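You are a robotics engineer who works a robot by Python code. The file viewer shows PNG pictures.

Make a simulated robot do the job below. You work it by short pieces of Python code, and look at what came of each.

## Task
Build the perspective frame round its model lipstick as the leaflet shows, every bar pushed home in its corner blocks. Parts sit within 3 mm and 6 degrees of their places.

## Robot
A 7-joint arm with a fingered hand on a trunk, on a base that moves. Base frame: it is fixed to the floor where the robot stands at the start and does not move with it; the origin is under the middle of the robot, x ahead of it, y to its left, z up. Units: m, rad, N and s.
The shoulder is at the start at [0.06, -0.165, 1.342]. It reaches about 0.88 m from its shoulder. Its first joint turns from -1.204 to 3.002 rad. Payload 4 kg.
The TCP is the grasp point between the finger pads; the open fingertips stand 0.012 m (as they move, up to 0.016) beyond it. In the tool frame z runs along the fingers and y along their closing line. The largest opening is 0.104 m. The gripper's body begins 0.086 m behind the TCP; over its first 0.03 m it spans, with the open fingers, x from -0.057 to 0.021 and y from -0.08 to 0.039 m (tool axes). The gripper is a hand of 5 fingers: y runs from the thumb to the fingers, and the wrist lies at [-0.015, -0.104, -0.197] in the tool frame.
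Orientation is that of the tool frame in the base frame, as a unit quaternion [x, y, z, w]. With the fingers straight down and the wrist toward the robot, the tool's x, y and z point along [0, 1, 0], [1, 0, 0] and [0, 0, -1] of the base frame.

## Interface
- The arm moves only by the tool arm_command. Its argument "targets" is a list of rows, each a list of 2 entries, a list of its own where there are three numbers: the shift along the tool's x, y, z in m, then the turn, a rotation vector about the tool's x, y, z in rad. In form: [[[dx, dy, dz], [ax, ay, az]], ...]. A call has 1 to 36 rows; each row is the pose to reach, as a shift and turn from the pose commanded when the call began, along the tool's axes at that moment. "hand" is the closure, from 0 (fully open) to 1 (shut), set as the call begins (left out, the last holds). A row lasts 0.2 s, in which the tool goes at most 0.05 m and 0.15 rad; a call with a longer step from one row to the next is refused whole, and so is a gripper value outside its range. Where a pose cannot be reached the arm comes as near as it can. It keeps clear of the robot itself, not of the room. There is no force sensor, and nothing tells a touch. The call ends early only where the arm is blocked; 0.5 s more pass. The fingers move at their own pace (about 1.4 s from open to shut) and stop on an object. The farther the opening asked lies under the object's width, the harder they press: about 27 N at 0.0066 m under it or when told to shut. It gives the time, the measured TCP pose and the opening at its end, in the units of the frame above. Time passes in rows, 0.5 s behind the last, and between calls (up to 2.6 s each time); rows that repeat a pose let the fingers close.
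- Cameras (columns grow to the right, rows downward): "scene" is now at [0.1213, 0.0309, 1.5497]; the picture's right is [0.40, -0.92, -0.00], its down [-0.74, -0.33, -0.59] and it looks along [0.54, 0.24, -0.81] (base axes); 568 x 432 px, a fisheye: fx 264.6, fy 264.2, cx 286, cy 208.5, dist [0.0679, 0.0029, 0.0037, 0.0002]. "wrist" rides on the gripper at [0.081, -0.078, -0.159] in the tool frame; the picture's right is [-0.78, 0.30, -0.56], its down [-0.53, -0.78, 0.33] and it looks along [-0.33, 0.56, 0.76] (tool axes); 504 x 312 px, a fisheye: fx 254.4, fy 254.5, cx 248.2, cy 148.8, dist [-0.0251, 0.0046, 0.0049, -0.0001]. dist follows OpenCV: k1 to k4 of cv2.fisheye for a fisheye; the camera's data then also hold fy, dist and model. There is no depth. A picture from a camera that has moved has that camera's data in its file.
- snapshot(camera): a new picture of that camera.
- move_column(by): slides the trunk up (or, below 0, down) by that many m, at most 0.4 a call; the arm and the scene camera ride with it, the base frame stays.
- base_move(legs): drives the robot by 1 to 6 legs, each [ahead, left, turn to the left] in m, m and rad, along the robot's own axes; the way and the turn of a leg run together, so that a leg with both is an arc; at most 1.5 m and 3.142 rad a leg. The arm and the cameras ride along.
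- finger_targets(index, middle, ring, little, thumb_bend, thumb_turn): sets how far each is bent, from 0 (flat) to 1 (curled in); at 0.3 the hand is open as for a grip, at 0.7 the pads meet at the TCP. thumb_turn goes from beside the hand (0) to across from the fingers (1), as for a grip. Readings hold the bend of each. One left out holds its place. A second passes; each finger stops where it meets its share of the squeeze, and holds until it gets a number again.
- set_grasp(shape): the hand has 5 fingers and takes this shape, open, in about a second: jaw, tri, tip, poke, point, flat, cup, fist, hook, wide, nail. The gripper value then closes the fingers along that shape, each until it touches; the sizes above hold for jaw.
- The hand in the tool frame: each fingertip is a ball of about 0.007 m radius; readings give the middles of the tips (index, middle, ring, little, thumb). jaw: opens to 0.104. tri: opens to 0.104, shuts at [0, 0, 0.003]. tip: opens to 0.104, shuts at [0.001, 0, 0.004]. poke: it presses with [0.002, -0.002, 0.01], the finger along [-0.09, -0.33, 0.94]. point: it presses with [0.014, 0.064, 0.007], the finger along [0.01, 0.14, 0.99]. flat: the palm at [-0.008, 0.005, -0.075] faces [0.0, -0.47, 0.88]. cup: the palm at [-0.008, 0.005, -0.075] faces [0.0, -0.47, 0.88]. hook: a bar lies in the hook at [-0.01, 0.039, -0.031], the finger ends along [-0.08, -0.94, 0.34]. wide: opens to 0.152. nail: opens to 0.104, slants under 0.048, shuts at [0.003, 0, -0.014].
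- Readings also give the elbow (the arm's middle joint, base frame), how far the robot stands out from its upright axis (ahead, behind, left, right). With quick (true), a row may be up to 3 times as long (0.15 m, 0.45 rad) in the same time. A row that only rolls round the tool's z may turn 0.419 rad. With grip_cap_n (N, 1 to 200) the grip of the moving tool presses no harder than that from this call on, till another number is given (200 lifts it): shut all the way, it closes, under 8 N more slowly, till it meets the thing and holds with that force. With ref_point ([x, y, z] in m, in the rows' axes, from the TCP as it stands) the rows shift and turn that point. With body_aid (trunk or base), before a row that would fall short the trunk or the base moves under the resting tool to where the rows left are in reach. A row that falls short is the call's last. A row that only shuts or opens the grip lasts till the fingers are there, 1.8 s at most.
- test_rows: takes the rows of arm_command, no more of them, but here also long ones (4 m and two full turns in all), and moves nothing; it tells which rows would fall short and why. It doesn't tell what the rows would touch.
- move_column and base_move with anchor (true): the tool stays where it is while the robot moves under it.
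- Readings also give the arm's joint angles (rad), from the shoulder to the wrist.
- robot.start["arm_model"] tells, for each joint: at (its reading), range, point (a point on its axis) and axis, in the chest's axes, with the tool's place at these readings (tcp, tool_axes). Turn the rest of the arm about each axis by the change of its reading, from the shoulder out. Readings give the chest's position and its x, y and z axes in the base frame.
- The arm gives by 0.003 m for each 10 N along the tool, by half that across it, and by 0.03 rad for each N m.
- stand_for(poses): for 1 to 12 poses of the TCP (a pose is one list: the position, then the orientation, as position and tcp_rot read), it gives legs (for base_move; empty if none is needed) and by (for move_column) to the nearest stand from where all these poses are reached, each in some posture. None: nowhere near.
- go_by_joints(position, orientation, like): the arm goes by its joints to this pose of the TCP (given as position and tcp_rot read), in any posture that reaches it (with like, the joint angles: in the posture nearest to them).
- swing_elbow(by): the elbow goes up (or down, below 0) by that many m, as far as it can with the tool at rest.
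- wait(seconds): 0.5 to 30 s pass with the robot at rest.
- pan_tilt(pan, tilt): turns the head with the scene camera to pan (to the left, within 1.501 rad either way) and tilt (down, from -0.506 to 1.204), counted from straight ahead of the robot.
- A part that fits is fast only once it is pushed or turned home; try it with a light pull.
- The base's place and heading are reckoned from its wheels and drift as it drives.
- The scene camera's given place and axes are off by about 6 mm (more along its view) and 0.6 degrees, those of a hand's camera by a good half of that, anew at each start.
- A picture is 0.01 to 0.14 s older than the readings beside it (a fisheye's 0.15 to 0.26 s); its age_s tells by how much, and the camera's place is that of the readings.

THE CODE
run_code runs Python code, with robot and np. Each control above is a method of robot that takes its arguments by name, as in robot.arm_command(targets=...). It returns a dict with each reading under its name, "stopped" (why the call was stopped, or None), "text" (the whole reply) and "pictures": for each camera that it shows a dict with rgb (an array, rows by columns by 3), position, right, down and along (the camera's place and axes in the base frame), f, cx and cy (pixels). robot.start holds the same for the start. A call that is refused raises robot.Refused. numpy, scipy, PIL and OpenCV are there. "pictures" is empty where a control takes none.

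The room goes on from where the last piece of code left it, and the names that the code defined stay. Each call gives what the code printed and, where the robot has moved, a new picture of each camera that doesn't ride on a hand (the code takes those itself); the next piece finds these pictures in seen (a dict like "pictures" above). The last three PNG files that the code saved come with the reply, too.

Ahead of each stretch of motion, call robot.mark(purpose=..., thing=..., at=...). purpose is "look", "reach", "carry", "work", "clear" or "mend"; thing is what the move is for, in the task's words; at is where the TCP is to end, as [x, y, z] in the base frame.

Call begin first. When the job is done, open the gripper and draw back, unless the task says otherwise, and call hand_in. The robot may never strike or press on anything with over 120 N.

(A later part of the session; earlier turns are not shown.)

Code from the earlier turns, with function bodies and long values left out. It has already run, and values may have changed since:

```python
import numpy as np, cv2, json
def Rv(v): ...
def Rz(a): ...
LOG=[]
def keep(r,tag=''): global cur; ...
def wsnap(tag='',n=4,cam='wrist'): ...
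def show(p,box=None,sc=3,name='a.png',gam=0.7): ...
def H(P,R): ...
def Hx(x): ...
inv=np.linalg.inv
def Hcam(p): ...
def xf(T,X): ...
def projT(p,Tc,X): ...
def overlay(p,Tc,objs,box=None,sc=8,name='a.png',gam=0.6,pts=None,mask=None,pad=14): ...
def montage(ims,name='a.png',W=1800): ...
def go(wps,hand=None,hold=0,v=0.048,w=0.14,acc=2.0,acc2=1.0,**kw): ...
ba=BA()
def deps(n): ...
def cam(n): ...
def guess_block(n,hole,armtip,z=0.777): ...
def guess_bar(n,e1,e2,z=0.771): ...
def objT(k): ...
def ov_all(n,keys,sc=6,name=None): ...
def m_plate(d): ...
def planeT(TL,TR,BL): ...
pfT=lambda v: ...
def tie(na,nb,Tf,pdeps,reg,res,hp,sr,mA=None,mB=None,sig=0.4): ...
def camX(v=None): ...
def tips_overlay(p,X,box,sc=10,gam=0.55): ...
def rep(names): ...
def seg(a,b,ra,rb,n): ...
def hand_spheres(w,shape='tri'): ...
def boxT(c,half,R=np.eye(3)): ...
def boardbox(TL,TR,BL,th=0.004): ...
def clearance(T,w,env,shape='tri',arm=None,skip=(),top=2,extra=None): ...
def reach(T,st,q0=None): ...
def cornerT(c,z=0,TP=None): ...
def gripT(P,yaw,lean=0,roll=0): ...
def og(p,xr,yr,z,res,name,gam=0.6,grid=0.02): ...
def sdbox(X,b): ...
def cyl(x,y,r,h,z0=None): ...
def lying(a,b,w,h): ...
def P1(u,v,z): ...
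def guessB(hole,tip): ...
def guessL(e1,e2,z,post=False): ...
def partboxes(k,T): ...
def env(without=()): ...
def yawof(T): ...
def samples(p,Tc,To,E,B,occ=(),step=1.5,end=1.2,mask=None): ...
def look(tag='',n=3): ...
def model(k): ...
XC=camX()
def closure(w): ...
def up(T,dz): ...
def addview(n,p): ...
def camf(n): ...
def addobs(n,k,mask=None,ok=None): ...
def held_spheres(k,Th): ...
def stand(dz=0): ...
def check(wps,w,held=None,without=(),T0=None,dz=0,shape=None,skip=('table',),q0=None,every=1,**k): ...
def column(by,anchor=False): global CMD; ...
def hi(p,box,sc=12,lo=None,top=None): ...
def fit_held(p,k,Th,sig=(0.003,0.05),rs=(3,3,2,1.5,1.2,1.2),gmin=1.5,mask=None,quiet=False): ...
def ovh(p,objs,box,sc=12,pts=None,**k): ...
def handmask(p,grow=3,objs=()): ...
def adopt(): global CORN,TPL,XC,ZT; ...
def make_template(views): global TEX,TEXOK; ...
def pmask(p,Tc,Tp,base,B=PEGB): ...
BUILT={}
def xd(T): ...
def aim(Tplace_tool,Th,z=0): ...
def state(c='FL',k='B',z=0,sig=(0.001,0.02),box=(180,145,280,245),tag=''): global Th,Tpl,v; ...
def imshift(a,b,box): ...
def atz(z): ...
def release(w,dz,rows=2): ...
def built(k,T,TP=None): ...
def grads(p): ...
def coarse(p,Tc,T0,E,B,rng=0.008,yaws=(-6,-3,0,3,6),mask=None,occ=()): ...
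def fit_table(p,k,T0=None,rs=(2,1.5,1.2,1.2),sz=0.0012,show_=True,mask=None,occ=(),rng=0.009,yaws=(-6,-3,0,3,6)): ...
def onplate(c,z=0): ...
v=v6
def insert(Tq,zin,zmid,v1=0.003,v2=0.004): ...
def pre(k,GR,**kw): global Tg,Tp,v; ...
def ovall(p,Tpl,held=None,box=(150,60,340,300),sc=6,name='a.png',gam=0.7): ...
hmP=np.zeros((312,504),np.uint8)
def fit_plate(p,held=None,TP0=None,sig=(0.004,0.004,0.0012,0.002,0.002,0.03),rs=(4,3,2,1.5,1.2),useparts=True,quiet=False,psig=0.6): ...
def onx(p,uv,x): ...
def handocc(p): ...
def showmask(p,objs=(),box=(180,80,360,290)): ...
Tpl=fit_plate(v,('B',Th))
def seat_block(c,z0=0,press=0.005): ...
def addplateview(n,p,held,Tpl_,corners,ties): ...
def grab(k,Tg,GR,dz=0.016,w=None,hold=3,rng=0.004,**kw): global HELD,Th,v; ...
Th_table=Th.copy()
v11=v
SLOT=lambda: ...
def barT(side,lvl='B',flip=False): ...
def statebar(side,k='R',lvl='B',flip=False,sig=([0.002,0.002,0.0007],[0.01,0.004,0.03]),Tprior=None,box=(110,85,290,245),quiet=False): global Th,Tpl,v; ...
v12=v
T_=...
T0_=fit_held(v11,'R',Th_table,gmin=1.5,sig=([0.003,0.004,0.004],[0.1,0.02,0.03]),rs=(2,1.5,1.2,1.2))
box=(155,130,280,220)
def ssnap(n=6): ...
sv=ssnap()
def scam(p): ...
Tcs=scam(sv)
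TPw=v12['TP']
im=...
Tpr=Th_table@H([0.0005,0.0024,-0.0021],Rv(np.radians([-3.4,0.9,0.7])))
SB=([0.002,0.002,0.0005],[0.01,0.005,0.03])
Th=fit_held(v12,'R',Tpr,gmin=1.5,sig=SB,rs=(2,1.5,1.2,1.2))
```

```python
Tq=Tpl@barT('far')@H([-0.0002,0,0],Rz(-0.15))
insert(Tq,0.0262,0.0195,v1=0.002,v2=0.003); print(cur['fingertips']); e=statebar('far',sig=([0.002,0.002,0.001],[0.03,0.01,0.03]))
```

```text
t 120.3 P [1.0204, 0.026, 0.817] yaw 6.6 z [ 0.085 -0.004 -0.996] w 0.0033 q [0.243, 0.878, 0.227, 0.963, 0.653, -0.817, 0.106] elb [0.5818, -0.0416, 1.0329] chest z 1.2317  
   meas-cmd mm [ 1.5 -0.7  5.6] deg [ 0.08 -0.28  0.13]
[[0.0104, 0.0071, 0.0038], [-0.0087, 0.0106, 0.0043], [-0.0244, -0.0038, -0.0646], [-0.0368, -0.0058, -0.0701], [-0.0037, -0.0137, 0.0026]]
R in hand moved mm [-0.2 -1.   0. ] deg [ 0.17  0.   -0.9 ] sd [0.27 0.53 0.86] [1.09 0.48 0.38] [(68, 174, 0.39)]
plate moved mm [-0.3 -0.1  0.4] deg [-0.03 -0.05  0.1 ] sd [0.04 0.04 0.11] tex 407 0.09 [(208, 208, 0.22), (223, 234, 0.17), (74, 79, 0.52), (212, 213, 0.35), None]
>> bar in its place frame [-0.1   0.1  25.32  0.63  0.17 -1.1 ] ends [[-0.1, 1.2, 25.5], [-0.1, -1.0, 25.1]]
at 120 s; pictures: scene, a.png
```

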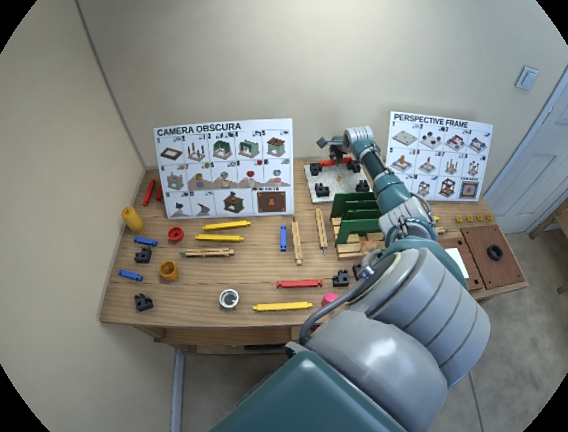

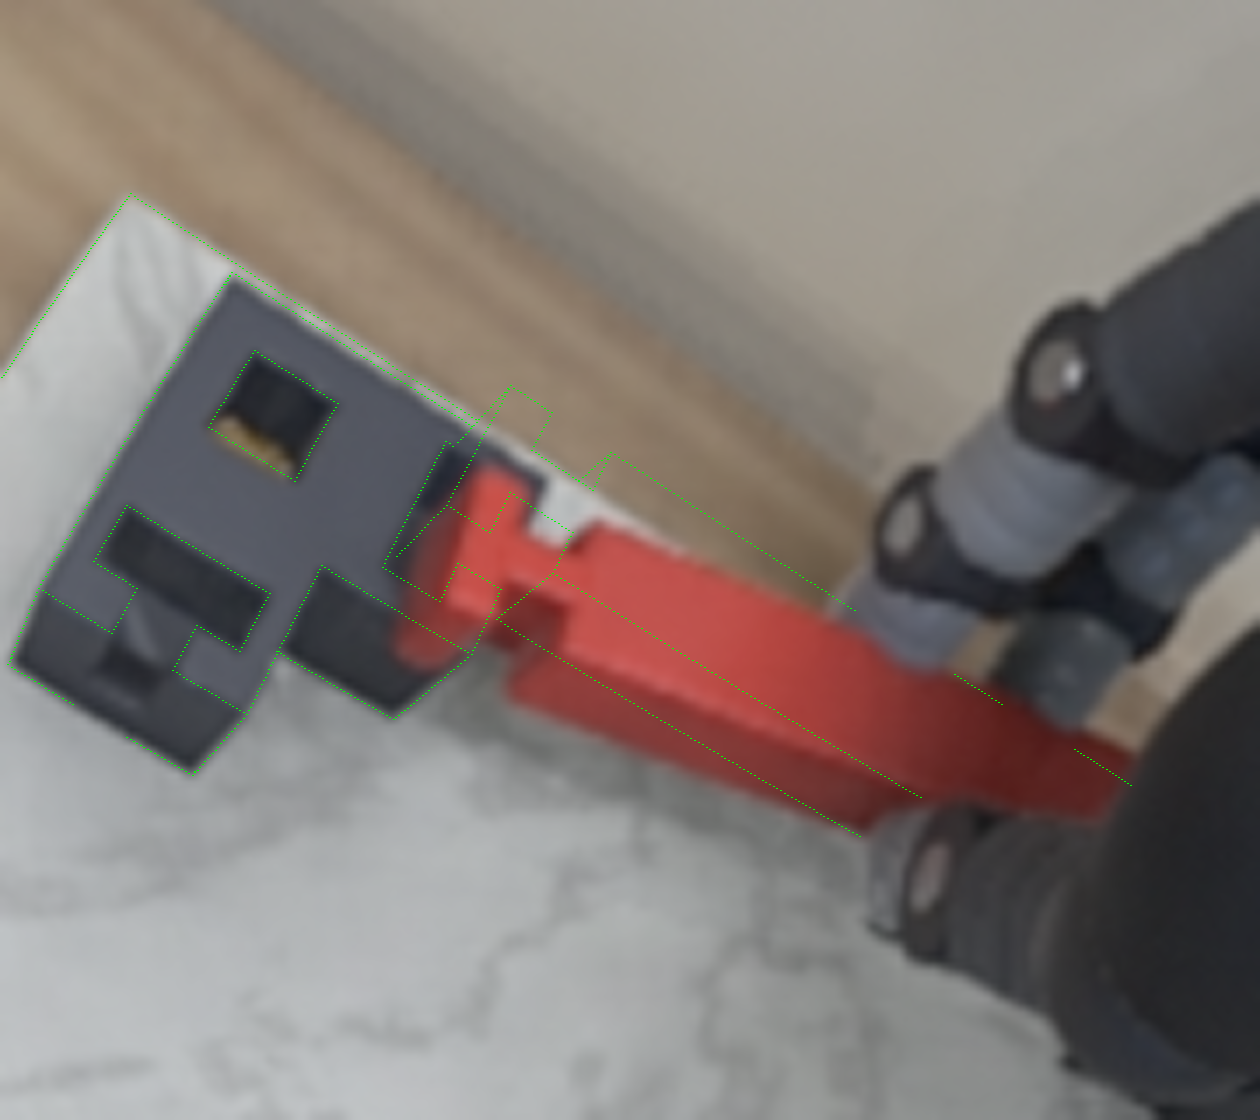

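```python
import inspect, glob
import types
fs={k:v for k,v in globals().items() if isinstance(v,types.FunctionType) and v.__module__ in('__main__',None,'builtins') or isinstance(v,types.FunctionType)}
print(sorted(fs))
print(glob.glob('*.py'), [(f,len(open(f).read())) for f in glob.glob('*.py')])
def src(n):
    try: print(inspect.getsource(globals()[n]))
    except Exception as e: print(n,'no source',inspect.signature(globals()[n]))
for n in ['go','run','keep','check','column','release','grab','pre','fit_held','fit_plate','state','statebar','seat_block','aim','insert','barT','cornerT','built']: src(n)
```

```text
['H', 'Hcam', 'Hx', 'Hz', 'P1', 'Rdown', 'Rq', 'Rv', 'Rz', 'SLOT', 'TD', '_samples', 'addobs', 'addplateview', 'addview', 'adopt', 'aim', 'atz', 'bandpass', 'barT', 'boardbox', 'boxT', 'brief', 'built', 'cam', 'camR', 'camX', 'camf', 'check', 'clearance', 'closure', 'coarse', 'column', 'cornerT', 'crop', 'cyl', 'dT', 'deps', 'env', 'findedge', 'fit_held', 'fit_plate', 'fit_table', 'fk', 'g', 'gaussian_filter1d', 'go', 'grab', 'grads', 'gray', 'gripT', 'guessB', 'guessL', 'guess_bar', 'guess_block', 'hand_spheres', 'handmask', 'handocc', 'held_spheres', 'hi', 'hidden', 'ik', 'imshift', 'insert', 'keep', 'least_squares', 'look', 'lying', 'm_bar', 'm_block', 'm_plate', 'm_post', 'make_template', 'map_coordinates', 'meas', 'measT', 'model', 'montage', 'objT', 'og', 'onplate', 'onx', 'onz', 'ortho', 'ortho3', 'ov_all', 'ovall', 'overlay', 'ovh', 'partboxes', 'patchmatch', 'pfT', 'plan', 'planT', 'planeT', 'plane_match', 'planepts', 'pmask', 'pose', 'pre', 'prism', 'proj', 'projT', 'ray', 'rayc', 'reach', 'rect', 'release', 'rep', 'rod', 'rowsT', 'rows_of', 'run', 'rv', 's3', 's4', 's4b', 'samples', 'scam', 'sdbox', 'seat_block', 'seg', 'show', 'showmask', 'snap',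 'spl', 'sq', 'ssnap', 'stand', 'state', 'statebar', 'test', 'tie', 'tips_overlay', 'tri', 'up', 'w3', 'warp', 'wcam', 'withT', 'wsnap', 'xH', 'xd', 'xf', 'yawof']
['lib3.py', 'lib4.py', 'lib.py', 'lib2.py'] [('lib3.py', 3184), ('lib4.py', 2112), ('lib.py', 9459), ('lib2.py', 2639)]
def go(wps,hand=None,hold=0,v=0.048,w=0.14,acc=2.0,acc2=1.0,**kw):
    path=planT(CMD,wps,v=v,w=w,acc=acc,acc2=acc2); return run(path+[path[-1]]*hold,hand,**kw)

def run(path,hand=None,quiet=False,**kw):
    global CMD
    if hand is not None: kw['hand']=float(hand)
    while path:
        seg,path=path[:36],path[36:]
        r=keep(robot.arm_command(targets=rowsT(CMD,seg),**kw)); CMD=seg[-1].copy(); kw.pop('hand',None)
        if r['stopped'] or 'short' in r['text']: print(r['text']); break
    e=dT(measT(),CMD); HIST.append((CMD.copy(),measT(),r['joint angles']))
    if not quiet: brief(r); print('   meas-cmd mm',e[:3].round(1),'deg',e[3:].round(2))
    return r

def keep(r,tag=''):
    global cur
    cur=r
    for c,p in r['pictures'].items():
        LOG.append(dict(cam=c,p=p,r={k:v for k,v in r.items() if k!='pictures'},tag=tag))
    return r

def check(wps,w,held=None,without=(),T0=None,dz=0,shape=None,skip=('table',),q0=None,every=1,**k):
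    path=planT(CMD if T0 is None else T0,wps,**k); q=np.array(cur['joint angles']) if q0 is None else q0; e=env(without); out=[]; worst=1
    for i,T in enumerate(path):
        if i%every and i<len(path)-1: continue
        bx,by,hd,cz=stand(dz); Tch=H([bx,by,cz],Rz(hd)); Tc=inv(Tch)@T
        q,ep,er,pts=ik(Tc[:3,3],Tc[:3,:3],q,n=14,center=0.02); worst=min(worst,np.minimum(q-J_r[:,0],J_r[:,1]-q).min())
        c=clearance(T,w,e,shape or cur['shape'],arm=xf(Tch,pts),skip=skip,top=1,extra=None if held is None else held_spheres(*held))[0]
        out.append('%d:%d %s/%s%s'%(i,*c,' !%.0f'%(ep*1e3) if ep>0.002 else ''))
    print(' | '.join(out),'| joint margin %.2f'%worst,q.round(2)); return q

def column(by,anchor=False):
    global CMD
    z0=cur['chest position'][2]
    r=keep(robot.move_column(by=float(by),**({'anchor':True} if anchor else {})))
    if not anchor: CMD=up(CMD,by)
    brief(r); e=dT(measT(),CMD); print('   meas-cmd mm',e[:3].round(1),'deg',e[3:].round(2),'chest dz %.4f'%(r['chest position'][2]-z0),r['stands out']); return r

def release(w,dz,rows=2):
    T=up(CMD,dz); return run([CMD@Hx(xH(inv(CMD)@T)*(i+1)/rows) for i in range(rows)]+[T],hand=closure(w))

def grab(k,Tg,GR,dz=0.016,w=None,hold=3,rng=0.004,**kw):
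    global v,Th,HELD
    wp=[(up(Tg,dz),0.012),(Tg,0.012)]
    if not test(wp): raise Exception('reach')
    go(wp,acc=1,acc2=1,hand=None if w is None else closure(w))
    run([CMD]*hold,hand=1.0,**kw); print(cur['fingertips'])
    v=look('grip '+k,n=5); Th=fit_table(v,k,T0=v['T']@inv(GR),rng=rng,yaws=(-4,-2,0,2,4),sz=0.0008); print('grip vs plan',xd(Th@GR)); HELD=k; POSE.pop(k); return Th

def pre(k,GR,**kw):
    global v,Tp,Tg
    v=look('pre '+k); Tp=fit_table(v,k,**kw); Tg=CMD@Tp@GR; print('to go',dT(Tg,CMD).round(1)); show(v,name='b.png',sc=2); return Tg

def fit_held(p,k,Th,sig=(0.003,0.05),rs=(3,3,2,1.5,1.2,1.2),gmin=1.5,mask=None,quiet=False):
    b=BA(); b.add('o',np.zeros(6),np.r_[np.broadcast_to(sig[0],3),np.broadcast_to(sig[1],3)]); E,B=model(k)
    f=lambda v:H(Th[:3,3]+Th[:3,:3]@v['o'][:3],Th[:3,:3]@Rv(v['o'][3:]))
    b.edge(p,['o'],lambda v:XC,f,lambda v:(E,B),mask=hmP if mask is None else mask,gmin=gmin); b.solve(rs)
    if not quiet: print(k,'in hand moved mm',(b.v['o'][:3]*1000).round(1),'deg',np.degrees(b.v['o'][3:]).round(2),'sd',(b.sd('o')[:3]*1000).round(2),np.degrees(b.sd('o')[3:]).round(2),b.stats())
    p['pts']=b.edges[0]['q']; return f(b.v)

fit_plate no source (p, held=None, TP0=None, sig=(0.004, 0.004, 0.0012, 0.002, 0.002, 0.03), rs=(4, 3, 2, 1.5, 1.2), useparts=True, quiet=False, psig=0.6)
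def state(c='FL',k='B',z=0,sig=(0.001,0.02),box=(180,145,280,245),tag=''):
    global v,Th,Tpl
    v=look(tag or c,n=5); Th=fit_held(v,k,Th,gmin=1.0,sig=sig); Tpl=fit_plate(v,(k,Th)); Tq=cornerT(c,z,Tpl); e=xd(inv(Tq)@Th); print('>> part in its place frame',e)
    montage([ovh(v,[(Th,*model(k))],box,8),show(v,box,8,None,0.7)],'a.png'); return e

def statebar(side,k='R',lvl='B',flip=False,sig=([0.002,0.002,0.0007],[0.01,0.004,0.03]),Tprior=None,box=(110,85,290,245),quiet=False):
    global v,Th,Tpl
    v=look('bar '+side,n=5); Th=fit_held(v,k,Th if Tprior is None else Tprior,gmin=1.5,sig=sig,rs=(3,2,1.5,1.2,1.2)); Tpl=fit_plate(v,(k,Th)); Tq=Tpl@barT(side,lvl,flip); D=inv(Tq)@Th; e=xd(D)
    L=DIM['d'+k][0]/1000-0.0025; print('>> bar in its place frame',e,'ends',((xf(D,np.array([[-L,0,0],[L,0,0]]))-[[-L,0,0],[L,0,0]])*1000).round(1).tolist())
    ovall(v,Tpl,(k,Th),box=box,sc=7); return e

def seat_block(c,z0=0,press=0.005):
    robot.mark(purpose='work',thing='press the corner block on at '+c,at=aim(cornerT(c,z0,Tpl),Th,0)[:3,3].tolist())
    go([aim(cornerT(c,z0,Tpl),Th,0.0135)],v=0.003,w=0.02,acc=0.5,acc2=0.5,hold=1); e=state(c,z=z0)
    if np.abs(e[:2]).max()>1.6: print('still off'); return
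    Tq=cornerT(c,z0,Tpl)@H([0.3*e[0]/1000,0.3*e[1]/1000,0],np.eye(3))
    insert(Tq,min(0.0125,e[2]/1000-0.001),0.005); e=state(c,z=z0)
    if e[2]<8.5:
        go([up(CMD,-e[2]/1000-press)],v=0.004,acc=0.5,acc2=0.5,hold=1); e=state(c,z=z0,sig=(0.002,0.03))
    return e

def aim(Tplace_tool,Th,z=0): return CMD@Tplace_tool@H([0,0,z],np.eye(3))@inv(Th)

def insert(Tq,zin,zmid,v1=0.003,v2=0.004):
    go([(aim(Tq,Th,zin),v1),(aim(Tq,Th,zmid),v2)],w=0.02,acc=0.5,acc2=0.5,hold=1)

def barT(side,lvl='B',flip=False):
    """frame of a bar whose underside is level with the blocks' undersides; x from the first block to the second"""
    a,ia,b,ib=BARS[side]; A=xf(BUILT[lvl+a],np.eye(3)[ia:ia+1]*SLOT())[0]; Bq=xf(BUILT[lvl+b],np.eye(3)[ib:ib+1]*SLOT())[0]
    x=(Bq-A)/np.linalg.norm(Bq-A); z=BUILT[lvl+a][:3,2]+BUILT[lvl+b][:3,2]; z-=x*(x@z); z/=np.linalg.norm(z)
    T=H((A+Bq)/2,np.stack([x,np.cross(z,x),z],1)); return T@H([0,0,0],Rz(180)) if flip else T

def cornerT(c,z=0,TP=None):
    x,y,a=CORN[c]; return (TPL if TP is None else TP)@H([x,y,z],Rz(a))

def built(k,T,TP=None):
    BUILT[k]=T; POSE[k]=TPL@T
at 120 s; pictures: none, as the robot has not moved
```

View /workdir/runs/start0

```text
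155M	/workdir/runs/start0
660K	/workdir/runs/start0/a.png
452K	/workdir/runs/start0/b.png
296K	/workdir/runs/start0/c.png
12K	/workdir/runs/start0/lib.py
4.0K	/workdir/runs/start0/lib2.py
4.0K	/workdir/runs/start0/lib3.py
4.0K	/workdir/runs/start0/lib4.py
4.0K	/workdir/runs/start0/now.json
62M	/workdir/runs/start0/pics
4.0K	/workdir/runs/start0/pics/000_scene.json
332K	/workdir/runs/start0/pics/000_scene.png
4.0K	/workdir/runs/start0/pics/000_wrist.json
208K	/workdir/runs/start0/pics/000_wrist.png
4.0K	/workdir/runs/start0/pics/001_scene.json
332K	/workdir/runs/start0/pics/001_scene.png
4.0K	/workdir/runs/start0/pics/004_scene.json
332K	/workdir/runs/start0/pics/004_scene.png
4.0K	/workdir/runs/start0/pics/007_scene.json
324K	/workdir/runs/start0/pics/007_scene.png
4.0K	/workdir/runs/start0/pics/008_wrist.json
192K	/workdir/runs/start0/pics/008_wrist.png
4.0K	/workdir/runs/start0/pics/009_scene.json
324K	/workdir/runs/start0/pics/009_scene.png
4.0K	/workdir/runs/start0/pics/010_wrist.json
188K	/workdir/runs/start0/pics/010_wrist.png
4.0K	/workdir/runs/start0/pics/011_wrist.json
192K	/workdir/runs/start0/pics/011_wrist.png
4.0K	/workdir/runs/start0/pics/012_wrist.json
192K	/workdir/runs/start0/pics/012_wrist.png
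4.0K	/workdir/runs/start0/pics/015_scene.json
324K	/workdir/runs/start0/pics/015_scene.png
4.0K	/workdir/runs/start0/pics/017_wrist.json
228K	/workdir/runs/start0/pics/017_wrist.png
4.0K	/workdir/runs/start0/pics/018_wrist.json
232K	/workdir/runs/start0/pics/018_wrist.png
4.0K	/workdir/runs/start0/pics/019_wrist.json
228K	/workdir/runs/start0/pics/019_wrist.png
4.0K	/workdir/runs/start0/pics/020_wrist.json
228K	/workdir/runs/start0/pics/020_wrist.png
4.0K	/workdir/runs/start0/pics/021_wrist.json
228K	/workdir/runs/start0/pics/021_wrist.png
4.0K	/workdir/runs/start0/pics/022_scene.json
324K	/workdir/runs/start0/pics/022_scene.png
4.0K	/workdir/runs/start0/pics/025_wrist.json
208K	/workdir/runs/start0/pics/025_wrist.png
4.0K	/workdir/runs/start0/pics/026_wrist.json
204K	/workdir/runs/start0/pics/026_wrist.png
4.0K	/workdir/runs/start0/pics/027_wrist.json
208K	/workdir/runs/start0/pics/027_wrist.png
4.0K	/workdir/runs/start0/pics/028_wrist.json
212K	/workdir/runs/start0/pics/028_wrist.png
4.0K	/workdir/runs/start0/pics/029_scene.json
324K	/workdir/runs/start0/pics/029_scene.png
4.0K	/workdir/runs/start0/pics/032_wrist.json
208K	/workdir/runs/start0/pics/032_wrist.png
4.0K	/workdir/runs/start0/pics/033_wrist.json
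212K	/workdir/runs/start0/pics/033_wrist.png
4.0K	/workdir/runs/start0/pics/034_wrist.json
212K	/workdir/runs/start0/pics/034_wrist.png
4.0K	/workdir/runs/start0/pics/035_wrist.json
212K	/workdir/runs/start0/pics/035_wrist.png
4.0K	/workdir/runs/start0/pics/037_wrist.json
216K	/workdir/runs/start0/pics/037_wrist.png
4.0K	/workdir/runs/start0/pics/038_wrist.json
220K	/workdir/runs/start0/pics/038_wrist.png
4.0K	/workdir/runs/start0/pics/039_wrist.json
220K	/workdir/runs/start0/pics/039_wrist.png
4.0K	/workdir/runs/start0/pics/040_wrist.json
220K	/workdir/runs/start0/pics/040_wrist.png
4.0K	/workdir/runs/start0/pics/041_scene.json
324K	/workdir/runs/start0/pics/041_scene.png
4.0K	/workdir/runs/start0/pics/042_wrist.json
220K	/workdir/runs/start0/pics/042_wrist.png
4.0K	/workdir/runs/start0/pics/043_wrist.json
220K	/workdir/runs/start0/pics/043_wrist.png
4.0K	/workdir/runs/start0/pics/044_wrist.json
220K	/workdir/runs/start0/pics/044_wrist.png
4.0K	/workdir/runs/start0/pics/045_wrist.json
220K	/workdir/runs/start0/pics/045_wrist.png
4.0K	/workdir/runs/start0/pics/046_wrist.json
220K	/workdir/runs/start0/pics/046_wrist.png
4.0K	/workdir/runs/start0/pics/047_wrist.json
224K	/workdir/runs/start0/pics/047_wrist.png
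4.0K	/workdir/runs/start0/pics/048_wrist.json
224K	/workdir/runs/start0/pics/048_wrist.png
4.0K	/workdir/runs/start0/pics/049_wrist.json
220K	/workdir/runs/start0/pics/049_wrist.png
4.0K	/workdir/runs/start0/pics/050_wrist.json
220K	/workdir/runs/start0/pics/050_wrist.png
4.0K	/workdir/runs/start0/pics/051_wrist.json
220K	/workdir/runs/start0/pics/051_wrist.png
4.0K	/workdir/runs/start0/pics/052_wrist.json
216K	/workdir/runs/start0/pics/052_wrist.png
4.0K	/workdir/runs/start0/pics/053_wrist.json
220K	/workdir/runs/start0/pics/053_wrist.png
4.0K	/workdir/runs/start0/pics/055_scene.json
324K	/workdir/runs/start0/pics/055_scene.png
4.0K	/workdir/runs/start0/pics/057_wrist.json
220K	/workdir/runs/start0/pics/057_wrist.png
4.0K	/workdir/runs/start0/pics/058_wrist.json
220K	/workdir/runs/start0/pics/058_wrist.png
4.0K	/workdir/runs/start0/pics/059_wrist.json
220K	/workdir/runs/start0/pics/059_wrist.png
4.0K	/workdir/runs/start0/pics/060_wrist.json
220K	/workdir/runs/start0/pics/060_wrist.png
4.0K	/workdir/runs/start0/pics/061_scene.json
324K	/workdir/runs/start0/pics/061_scene.png
4.0K	/workdir/runs/start0/pics/063_wrist.json
220K	/workdir/runs/start0/pics/063_wrist.png
4.0K	/workdir/runs/start0/pics/064_wrist.json
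216K	/workdir/runs/start0/pics/064_wrist.png
4.0K	/workdir/runs/start0/pics/065_wrist.json
224K	/workdir/runs/start0/pics/065_wrist.png
4.0K	/workdir/runs/start0/pics/066_wrist.json
220K	/workdir/runs/start0/pics/066_wrist.png
4.0K	/workdir/runs/start0/pics/067_scene.json
324K	/workdir/runs/start0/pics/067_scene.png
4.0K	/workdir/runs/start0/pics/070_wrist.json
232K	/workdir/runs/start0/pics/070_wrist.png
4.0K	/workdir/runs/start0/pics/071_wrist.json
232K	/workdir/runs/start0/pics/071_wrist.png
4.0K	/workdir/runs/start0/pics/072_wrist.json
232K	/workdir/runs/start0/pics/072_wrist.png
4.0K	/workdir/runs/start0/pics/073_scene.json
320K	/workdir/runs/start0/pics/073_scene.png
4.0K	/workdir/runs/start0/pics/076_wrist.json
212K	/workdir/runs/start0/pics/076_wrist.png
4.0K	/workdir/runs/start0/pics/077_wrist.json
212K	/workdir/runs/start0/pics/077_wrist.png
4.0K	/workdir/runs/start0/pics/078_wrist.json
212K	/workdir/runs/start0/pics/078_wrist.png
4.0K	/workdir/runs/start0/pics/079_scene.json
324K	/workdir/runs/start0/pics/079_scene.png
4.0K	/workdir/runs/start0/pics/083_wrist.json
204K	/workdir/runs/start0/pics/083_wrist.png
4.0K	/workdir/runs/start0/pics/084_wrist.json
208K	/workdir/runs/start0/pics/084_wrist.png
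4.0K	/workdir/runs/start0/pics/085_wrist.json
204K	/workdir/runs/start0/pics/085_wrist.png
4.0K	/workdir/runs/start0/pics/086_scene.json
324K	/workdir/runs/start0/pics/086_scene.png
4.0K	/workdir/runs/start0/pics/088_scene.json
324K	/workdir/runs/start0/pics/088_scene.png
4.0K	/workdir/runs/start0/pics/091_wrist.json
188K	/workdir/runs/start0/pics/091_wrist.png
4.0K	/workdir/runs/start0/pics/092_wrist.json
184K	/workdir/runs/start0/pics/092_wrist.png
4.0K	/workdir/runs/start0/pics/093_wrist.json
188K	/workdir/runs/start0/pics/093_wrist.png
4.0K	/workdir/runs/start0/pics/094_scene.json
332K	/workdir/runs/start0/pics/094_scene.png
4.0K	/workdir/runs/start0/pics/095_wrist.json
188K	/workdir/runs/start0/pics/095_wrist.png
4.0K	/workdir/runs/start0/pics/096_wrist.json
188K	/workdir/runs/start0/pics/096_wrist.png
4.0K	/workdir/runs/start0/pics/097_wrist.json
188K	/workdir/runs/start0/pics/097_wrist.png
4.0K	/workdir/runs/start0/pics/098_wrist.json
188K	/workdir/runs/start0/pics/098_wrist.png
4.0K	/workdir/runs/start0/pics/099_wrist.json
188K	/workdir/runs/start0/pics/099_wrist.png
4.0K	/workdir/runs/start0/pics/100_wrist.json
188K	/workdir/runs/start0/pics/100_wrist.png
4.0K	/workdir/runs/start0/pics/101_wrist.json
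188K	/workdir/runs/start0/pics/101_wrist.png
4.0K	/workdir/runs/start0/pics/102_wrist.json
188K	/workdir/runs/start0/pics/102_wrist.png
4.0K	/workdir/runs/start0/pics/104_wrist.json
184K	/workdir/runs/start0/pics/104_wrist.png
4.0K	/workdir/runs/start0/pics/105_wrist.json
184K	/workdir/runs/start0/pics/105_wrist.png
4.0K	/workdir/runs/start0/pics/106_wrist.json
188K	/workdir/runs/start0/pics/106_wrist.png
4.0K	/workdir/runs/start0/pics/107_wrist.json
188K	/workdir/runs/start0/pics/107_wrist.png
4.0K	/workdir/runs/start0/pics/108_wrist.json
< truncated lines 178-378 >
4.0K	/workdir/runs/start0/pics/240_scene.json
332K	/workdir/runs/start0/pics/240_scene.png
4.0K	/workdir/runs/start0/pics/242_wrist.json
204K	/workdir/runs/start0/pics/242_wrist.png
4.0K	/workdir/runs/start0/pics/243_wrist.json
204K	/workdir/runs/start0/pics/243_wrist.png
4.0K	/workdir/runs/start0/pics/244_wrist.json
208K	/workdir/runs/start0/pics/244_wrist.png
4.0K	/workdir/runs/start0/pics/245_wrist.json
204K	/workdir/runs/start0/pics/245_wrist.png
4.0K	/workdir/runs/start0/pics/246_wrist.json
204K	/workdir/runs/start0/pics/246_wrist.png
4.0K	/workdir/runs/start0/pics/247_scene.json
332K	/workdir/runs/start0/pics/247_scene.png
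4.0K	/workdir/runs/start0/pics/249_wrist.json
204K	/workdir/runs/start0/pics/249_wrist.png
4.0K	/workdir/runs/start0/pics/250_wrist.json
204K	/workdir/runs/start0/pics/250_wrist.png
4.0K	/workdir/runs/start0/pics/251_wrist.json
204K	/workdir/runs/start0/pics/251_wrist.png
4.0K	/workdir/runs/start0/pics/252_wrist.json
204K	/workdir/runs/start0/pics/252_wrist.png
4.0K	/workdir/runs/start0/pics/253_wrist.json
204K	/workdir/runs/start0/pics/253_wrist.png
4.0K	/workdir/runs/start0/pics/255_wrist.json
204K	/workdir/runs/start0/pics/255_wrist.png
4.0K	/workdir/runs/start0/pics/256_wrist.json
204K	/workdir/runs/start0/pics/256_wrist.png
4.0K	/workdir/runs/start0/pics/257_wrist.json
200K	/workdir/runs/start0/pics/257_wrist.png
4.0K	/workdir/runs/start0/pics/258_wrist.json
200K	/workdir/runs/start0/pics/258_wrist.png
4.0K	/workdir/runs/start0/pics/259_wrist.json
200K	/workdir/runs/start0/pics/259_wrist.png
4.0K	/workdir/runs/start0/pics/261_wrist.json
204K	/workdir/runs/start0/pics/261_wrist.png
4.0K	/workdir/runs/start0/pics/262_wrist.json
200K	/workdir/runs/start0/pics/262_wrist.png
4.0K	/workdir/runs/start0/pics/263_wrist.json
204K	/workdir/runs/start0/pics/263_wrist.png
4.0K	/workdir/runs/start0/pics/264_wrist.json
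204K	/workdir/runs/start0/pics/264_wrist.png
4.0K	/workdir/runs/start0/pics/265_wrist.json
204K	/workdir/runs/start0/pics/265_wrist.png
4.0K	/workdir/runs/start0/pics/266_scene.json
332K	/workdir/runs/start0/pics/266_scene.png
4.0K	/workdir/runs/start0/pics/270_wrist.json
220K	/workdir/runs/start0/pics/270_wrist.png
4.0K	/workdir/runs/start0/pics/271_wrist.json
224K	/workdir/runs/start0/pics/271_wrist.png
4.0K	/workdir/runs/start0/pics/272_wrist.json
224K	/workdir/runs/start0/pics/272_wrist.png
4.0K	/workdir/runs/start0/pics/273_scene.json
332K	/workdir/runs/start0/pics/273_scene.png
4.0K	/workdir/runs/start0/pics/277_wrist.json
220K	/workdir/runs/start0/pics/277_wrist.png
4.0K	/workdir/runs/start0/pics/278_wrist.json
216K	/workdir/runs/start0/pics/278_wrist.png
4.0K	/workdir/runs/start0/pics/279_wrist.json
216K	/workdir/runs/start0/pics/279_wrist.png
4.0K	/workdir/runs/start0/pics/281_scene.json
332K	/workdir/runs/start0/pics/281_scene.png
4.0K	/workdir/runs/start0/pics/283_wrist.json
212K	/workdir/runs/start0/pics/283_wrist.png
4.0K	/workdir/runs/start0/pics/284_wrist.json
212K	/workdir/runs/start0/pics/284_wrist.png
4.0K	/workdir/runs/start0/pics/285_wrist.json
212K	/workdir/runs/start0/pics/285_wrist.png
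4.0K	/workdir/runs/start0/pics/286_wrist.json
208K	/workdir/runs/start0/pics/286_wrist.png
4.0K	/workdir/runs/start0/pics/287_wrist.json
212K	/workdir/runs/start0/pics/287_wrist.png
4.0K	/workdir/runs/start0/pics/288_scene.json
332K	/workdir/runs/start0/pics/288_scene.png
4.0K	/workdir/runs/start0/pics/290_wrist.json
212K	/workdir/runs/start0/pics/290_wrist.png
4.0K	/workdir/runs/start0/pics/291_wrist.json
208K	/workdir/runs/start0/pics/291_wrist.png
4.0K	/workdir/runs/start0/pics/292_wrist.json
208K	/workdir/runs/start0/pics/292_wrist.png
4.0K	/workdir/runs/start0/pics/293_wrist.json
208K	/workdir/runs/start0/pics/293_wrist.png
4.0K	/workdir/runs/start0/pics/294_wrist.json
212K	/workdir/runs/start0/pics/294_wrist.png
4.0K	/workdir/runs/start0/pics/296_wrist.json
212K	/workdir/runs/start0/pics/296_wrist.png
4.0K	/workdir/runs/start0/pics/297_wrist.json
208K	/workdir/runs/start0/pics/297_wrist.png
4.0K	/workdir/runs/start0/pics/298_wrist.json
212K	/workdir/runs/start0/pics/298_wrist.png
4.0K	/workdir/runs/start0/pics/299_wrist.json
212K	/workdir/runs/start0/pics/299_wrist.png
4.0K	/workdir/runs/start0/pics/300_wrist.json
212K	/workdir/runs/start0/pics/300_wrist.png
4.0K	/workdir/runs/start0/pics/302_wrist.json
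204K	/workdir/runs/start0/pics/302_wrist.png
4.0K	/workdir/runs/start0/pics/303_wrist.json
212K	/workdir/runs/start0/pics/303_wrist.png
4.0K	/workdir/runs/start0/pics/304_wrist.json
204K	/workdir/runs/start0/pics/304_wrist.png
4.0K	/workdir/runs/start0/pics/305_wrist.json
208K	/workdir/runs/start0/pics/305_wrist.png
4.0K	/workdir/runs/start0/pics/306_wrist.json
212K	/workdir/runs/start0/pics/306_wrist.png
4.0K	/workdir/runs/start0/pics/307_scene.json
332K	/workdir/runs/start0/pics/307_scene.png
4.0K	/workdir/runs/start0/pics/309_scene.json
332K	/workdir/runs/start0/pics/309_scene.png
4.0K	/workdir/runs/start0/pics/312_wrist.json
220K	/workdir/runs/start0/pics/312_wrist.png
4.0K	/workdir/runs/start0/pics/313_wrist.json
220K	/workdir/runs/start0/pics/313_wrist.png
4.0K	/workdir/runs/start0/pics/314_wrist.json
224K	/workdir/runs/start0/pics/314_wrist.png
4.0K	/workdir/runs/start0/pics/315_scene.json
332K	/workdir/runs/start0/pics/315_scene.png
4.0K	/workdir/runs/start0/pics/319_wrist.json
216K	/workdir/runs/start0/pics/319_wrist.png
4.0K	/workdir/runs/start0/pics/320_wrist.json
212K	/workdir/runs/start0/pics/320_wrist.png
4.0K	/workdir/runs/start0/pics/321_wrist.json
220K	/workdir/runs/start0/pics/321_wrist.png
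4.0K	/workdir/runs/start0/pics/322_wrist.json
216K	/workdir/runs/start0/pics/322_wrist.png
4.0K	/workdir/runs/start0/pics/323_wrist.json
216K	/workdir/runs/start0/pics/323_wrist.png
4.0K	/workdir/runs/start0/pics/324_scene.json
332K	/workdir/runs/start0/pics/324_scene.png
4.0K	/workdir/runs/start0/pics/327_wrist.json
192K	/workdir/runs/start0/pics/327_wrist.png
4.0K	/workdir/runs/start0/pics/328_wrist.json
192K	/workdir/runs/start0/pics/328_wrist.png
4.0K	/workdir/runs/start0/pics/329_wrist.json
192K	/workdir/runs/start0/pics/329_wrist.png
4.0K	/workdir/runs/start0/pics/330_wrist.json
192K	/workdir/runs/start0/pics/330_wrist.png
4.0K	/workdir/runs/start0/pics/331_wrist.json
196K	/workdir/runs/start0/pics/331_wrist.png
4.0K	/workdir/runs/start0/pics/332_scene.json
332K	/workdir/runs/start0/pics/332_scene.png
4.0K	/workdir/runs/start0/pics/333_scene.json
332K	/workdir/runs/start0/pics/333_scene.png
4.0K	/workdir/runs/start0/pics/334_scene.json
332K	/workdir/runs/start0/pics/334_scene.png
4.0K	/workdir/runs/start0/pics/335_scene.json
332K	/workdir/runs/start0/pics/335_scene.png
4.0K	/workdir/runs/start0/pics/336_scene.json
332K	/workdir/runs/start0/pics/336_scene.png
4.0K	/workdir/runs/start0/pics/337_scene.json
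332K	/workdir/runs/start0/pics/337_scene.png
4.0K	/workdir/runs/start0/pics/338_scene.json
332K	/workdir/runs/start0/pics/338_scene.png
4.0K	/workdir/runs/start0/pics/340_wrist.json
192K	/workdir/runs/start0/pics/340_wrist.png
4.0K	/workdir/runs/start0/pics/341_wrist.json
192K	/workdir/runs/start0/pics/341_wrist.png
4.0K	/workdir/runs/start0/pics/342_wrist.json
192K	/workdir/runs/start0/pics/342_wrist.png
4.0K	/workdir/runs/start0/pics/343_wrist.json
192K	/workdir/runs/start0/pics/343_wrist.png
4.0K	/workdir/runs/start0/pics/344_wrist.json
188K	/workdir/runs/start0/pics/344_wrist.png
4.0K	/workdir/runs/start0/pics/345_scene.json
332K	/workdir/runs/start0/pics/345_scene.png
4.0K	/workdir/runs/start0/pics/347_wrist.json
192K	/workdir/runs/start0/pics/347_wrist.png
4.0K	/workdir/runs/start0/pics/348_wrist.json
192K	/workdir/runs/start0/pics/348_wrist.png
4.0K	/workdir/runs/start0/pics/349_wrist.json
188K	/workdir/runs/start0/pics/349_wrist.png
4.0K	/workdir/runs/start0/pics/350_wrist.json
192K	/workdir/runs/start0/pics/350_wrist.png
4.0K	/workdir/runs/start0/pics/351_wrist.json
192K	/workdir/runs/start0/pics/351_wrist.png
4.0K	/workdir/runs/start0/pics/352_scene.json
332K	/workdir/runs/start0/pics/352_scene.png
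0	/workdir/runs/start0/printed.txt
```

```python
v=look('mend0',n=5); show(v,name='b.png',sc=2.5)
show(v,(100,70,300,250),6,'a.png',0.7)
s=ssnap(); show(s,name='c.png',sc=2)
print({k:v_ for k,v_ in cur.items() if k not in('pictures',)})
```

```text
{'stopped': None, 'text': "t: 120.3\nposition: [1.0204, 0.026, 0.817]\ntcp_rot: [0.665, 0.746, 0.027, 0.033]\ngripper_width: 0.0033\nshape: tri\nbend: [0.69, 0.68, 1.0, 1.0, 0.66, 1.0]\nfingertips: [[0.0104, 0.0071, 0.0038], [-0.0087, 0.0106, 0.0043], [-0.0244, -0.0038, -0.0646], [-0.0368, -0.0058, -0.0701], [-0.0037, -0.0137, 0.0026]]\njoint angles: [0.243, 0.878, 0.227, 0.963, 0.653, -0.817, 0.106]\nelbow: [0.5818, -0.0416, 1.0329]\njoints allow a turn about the tool's z of: [1.396, -0.698]\ntrunk travel left (down, up): [-0.727, 0.183]\nrobot x, y, heading: [0.1833, 0.1652, 0.788]\nstands out: [0.529, 0.24, 0.24, 0.745]\nchest position: [0.1889, 0.1646, 1.2317]\nchest axes: [[0.7099, 0.7043, -0.0004], [-0.7043, 0.7099, 0.0033], [0.0026, -0.0021, 1.0]]\nhead pan, tilt: [-0.75, 0.899]", 't': 120.3, 'position': [1.0204, 0.026, 0.817], 'tcp_rot': [0.665, 0.746, 0.027, 0.033], 'gripper_width': 0.0033, 'shape': 'tri', 'bend': [0.69, 0.68, 1.0, 1.0, 0.66, 1.0], 'fingertips': [[0.0104, 0.0071, 0.0038], [-0.0087, 0.0106, 0.0043], [-0.0244, -0.0038, -0.0646], [-0.0368, -0.0058, -0.0701], [-0.0037, -0.0137, 0.0026]], 'joint angles': [0.243, 0.878, 0.227, 0.963, 0.653, -0.817, 0.106], 'elbow': [0.5818, -0.0416, 1.0329], "joints allow a turn about the tool's z of": [1.396, -0.698], 'trunk travel left (down, up)': [-0.727, 0.183], 'robot x, y, heading': [0.1833, 0.1652, 0.788], 'stands out': [0.529, 0.24, 0.24, 0.745], 'chest position': [0.1889, 0.1646, 1.2317], 'chest axes': [[0.7099, 0.7043, -0.0004], [-0.7043, 0.7099, 0.0033], [0.0026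, -0.0021, 1.0]], 'head pan, tilt': [-0.75, 0.899]}
at 120 s; pictures: b.png, a.png, c.png
```

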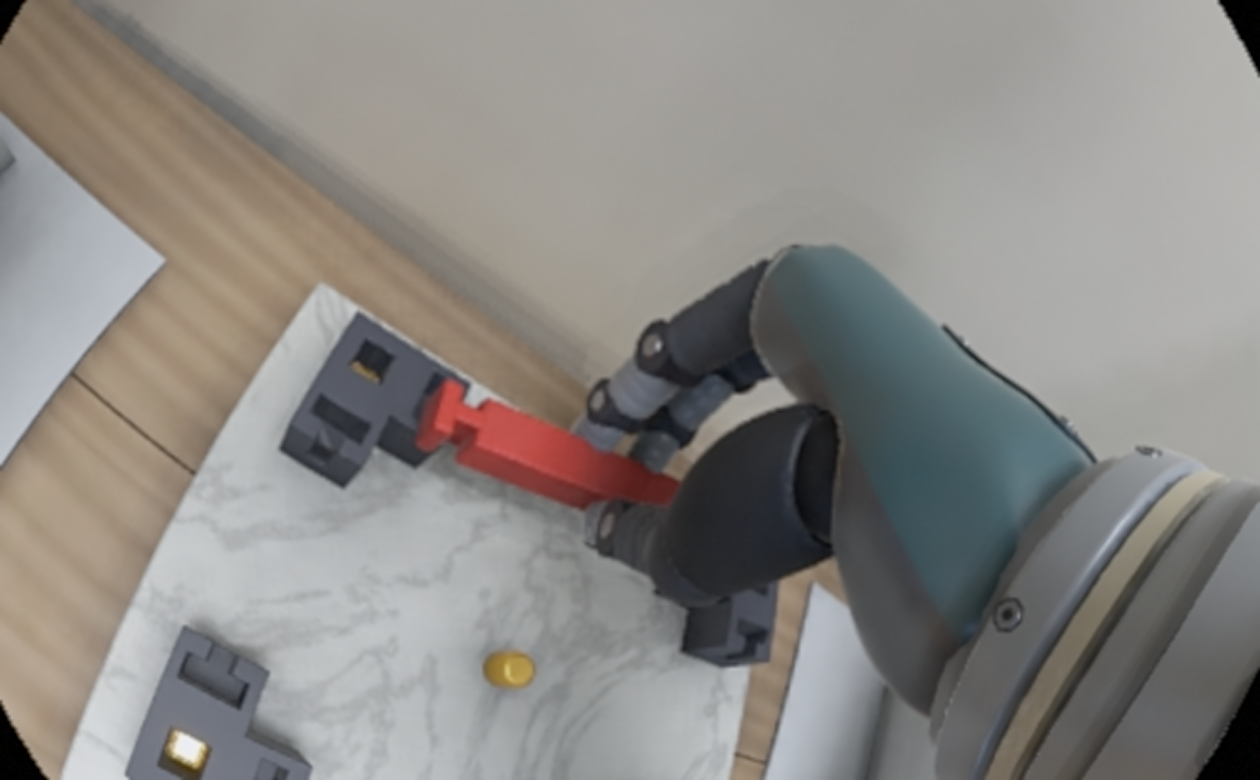

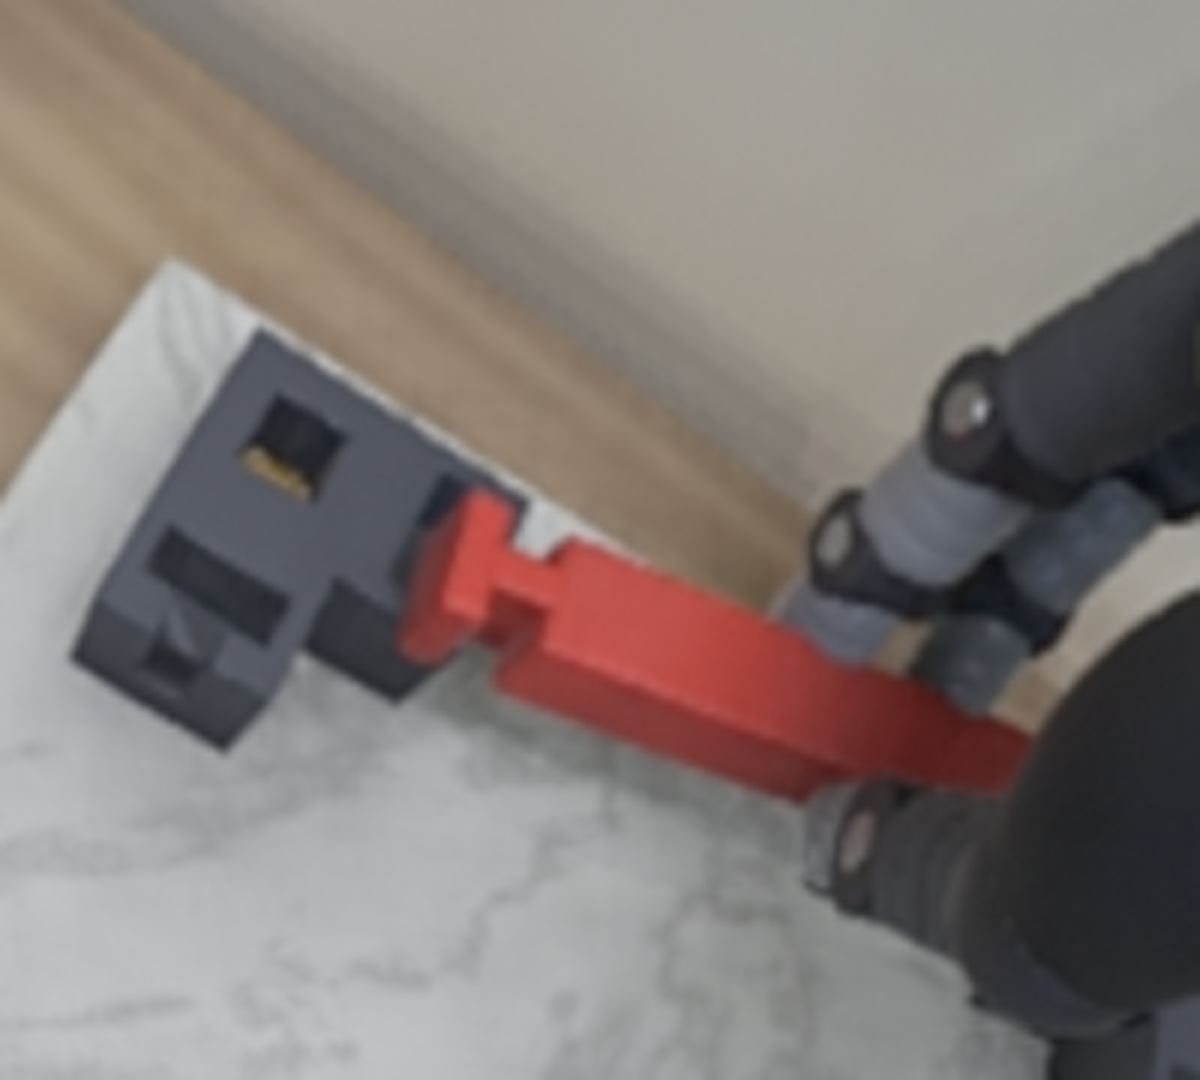

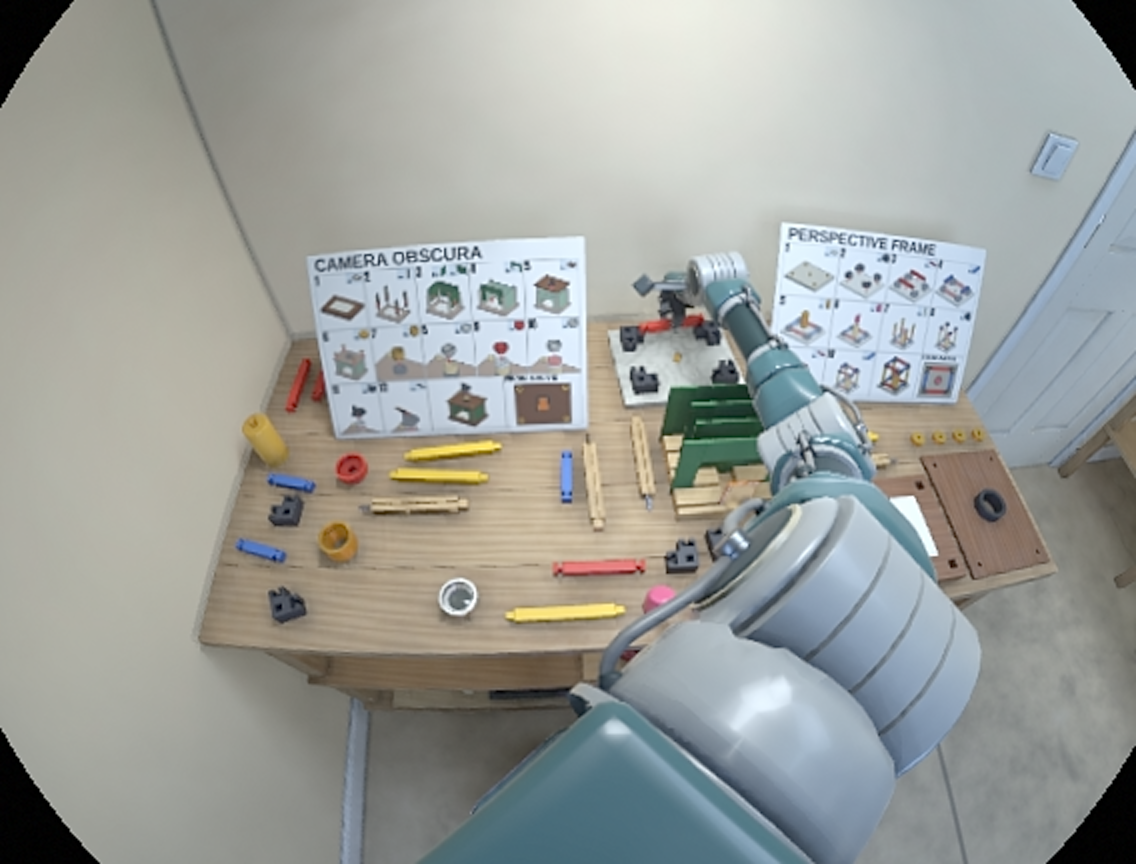

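```python
def widefit(p,k,T0,Tc=None,rng=0.006,yaws=range(-14,15,2),zs=(-0.002,0,0.002),mask=None):
    """coarse search in the part's own x,y (+z list), yaw about its z; all in the tool frame"""
    Tc=XC if Tc is None else Tc; E,B=model(k); mask=hmP if mask is None else mask; gx,gy=grads(p); res=[]
    for z in zs:
      for a in yaws:
        T=T0@H([0,0,z],Rz(a)); I,Tt,uv,tg=samples(p,Tc,T,E,B,(),step=2,mask=mask)
        if len(I)<10: continue
        X=xf(T,E[I,0]*(1-Tt[:,None])+E[I,1]*Tt[:,None]); Jx=(projT(p,Tc,X+T0[:3,0]*1e-3)-uv)*1e3; Jy=(projT(p,Tc,X+T0[:3,1]*1e-3)-uv)*1e3
        g=np.arange(-rng,rng+1e-9,0.0005); DX,DY=[a_.ravel() for a_ in np.meshgrid(g,g)]
        U=(uv[None]+DX[:,None,None]*Jx[None]+DY[:,None,None]*Jy[None]).astype(np.float32)
        d=cv2.remap(gx,U[...,0],U[...,1],cv2.INTER_LINEAR)*(-tg[None,:,1:2])+cv2.remap(gy,U[...,0],U[...,1],cv2.INTER_LINEAR)*tg[None,:,0:1]
        sc=np.sqrt(np.linalg.norm(d,axis=2)).mean(1); j=sc.argmax()
        res.append((sc[j],a,z,DX[j],DY[j]))
    res.sort(reverse=True); print(np.round(res[:4],4)); s,a,z,dx,dy=res[0]
    return T0@H([dx,dy,z],Rz(a))
Tpl=fit_plate(v,('R',Th))
Tq=Tpl@barT('far')
print('old Th in place frame',xd(inv(Tq)@Th))
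T0=Tq@H([0,0,0.0255],np.eye(3))
if (inv(Tq)@Th)[0,0]<0: print('flipped')
T1=widefit(v,'R',T0,zs=(-0.001,0,0.001))
T2=fit_held(v,'R',T1,sig=([0.002,0.002,0.001],[0.08,0.02,0.03]),rs=(2,1.5,1.2,1.2))
print(xd(inv(Tq)@T2)); print('in tool',xd(T2), T2.round(4))
ovall(v,Tpl,('R',T2),box=(100,85,330,280),sc=6)
for L_ in LOG[::-1]:
    pass
seen_=set()
for L_ in LOG:
    r=L_['r']
    if 'fingertips' in r and r['t'] not in seen_ and r['gripper_width']<0.035:
        seen_.add(r['t']); ft=np.array(r['fingertips'])*1000; print(r['t'],r['gripper_width'],r['bend'],ft[0],ft[1],ft[4])
```

```text
plate moved mm [-0.3 -0.1  0.4] deg [-0.03 -0.04  0.1 ] sd [0.04 0.04 0.11] tex 404 0.09 [(207, 207, 0.21), (221, 234, 0.17), (74, 79, 0.52), (212, 213, 0.35), None]
old Th in place frame [-0.1   0.1  25.32  0.63  0.17 -1.1 ]
[[ 4.5828e+00  8.0000e+00 -1.0000e-03  2.0000e-03  1.0000e-03]
 [ 4.5126e+00  8.0000e+00  0.0000e+00  2.0000e-03  5.0000e-04]
 [ 4.4324e+00  8.0000e+00  1.0000e-03  1.5000e-03  0.0000e+00]
 [ 4.4061e+00  1.0000e+01 -1.0000e-03  2.0000e-03  2.5000e-03]]
R in hand moved mm [-0.  0.  0.] deg [-2.18  0.25  0.75] sd [0.28 0.34 0.66] [0.49 0.54 0.33] [(163, 172, 0.13)]
[ 1.95  1.03 24.51 -2.2   0.1   8.75]
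in tool [  -1.97   -0.81   15.39  -15.43 -177.74  -10.69] [[-9.848e-01  1.730e-01 -1.180e-02 -2.000e-03]
 [ 1.703e-01  9.779e-01  1.209e-01 -8.000e-04]
 [ 3.240e-02  1.170e-01 -9.926e-01  1.540e-02]
 [ 0.000e+00  0.000e+00  0.000e+00  1.000e+00]]
at 120 s; pictures: a.png
```

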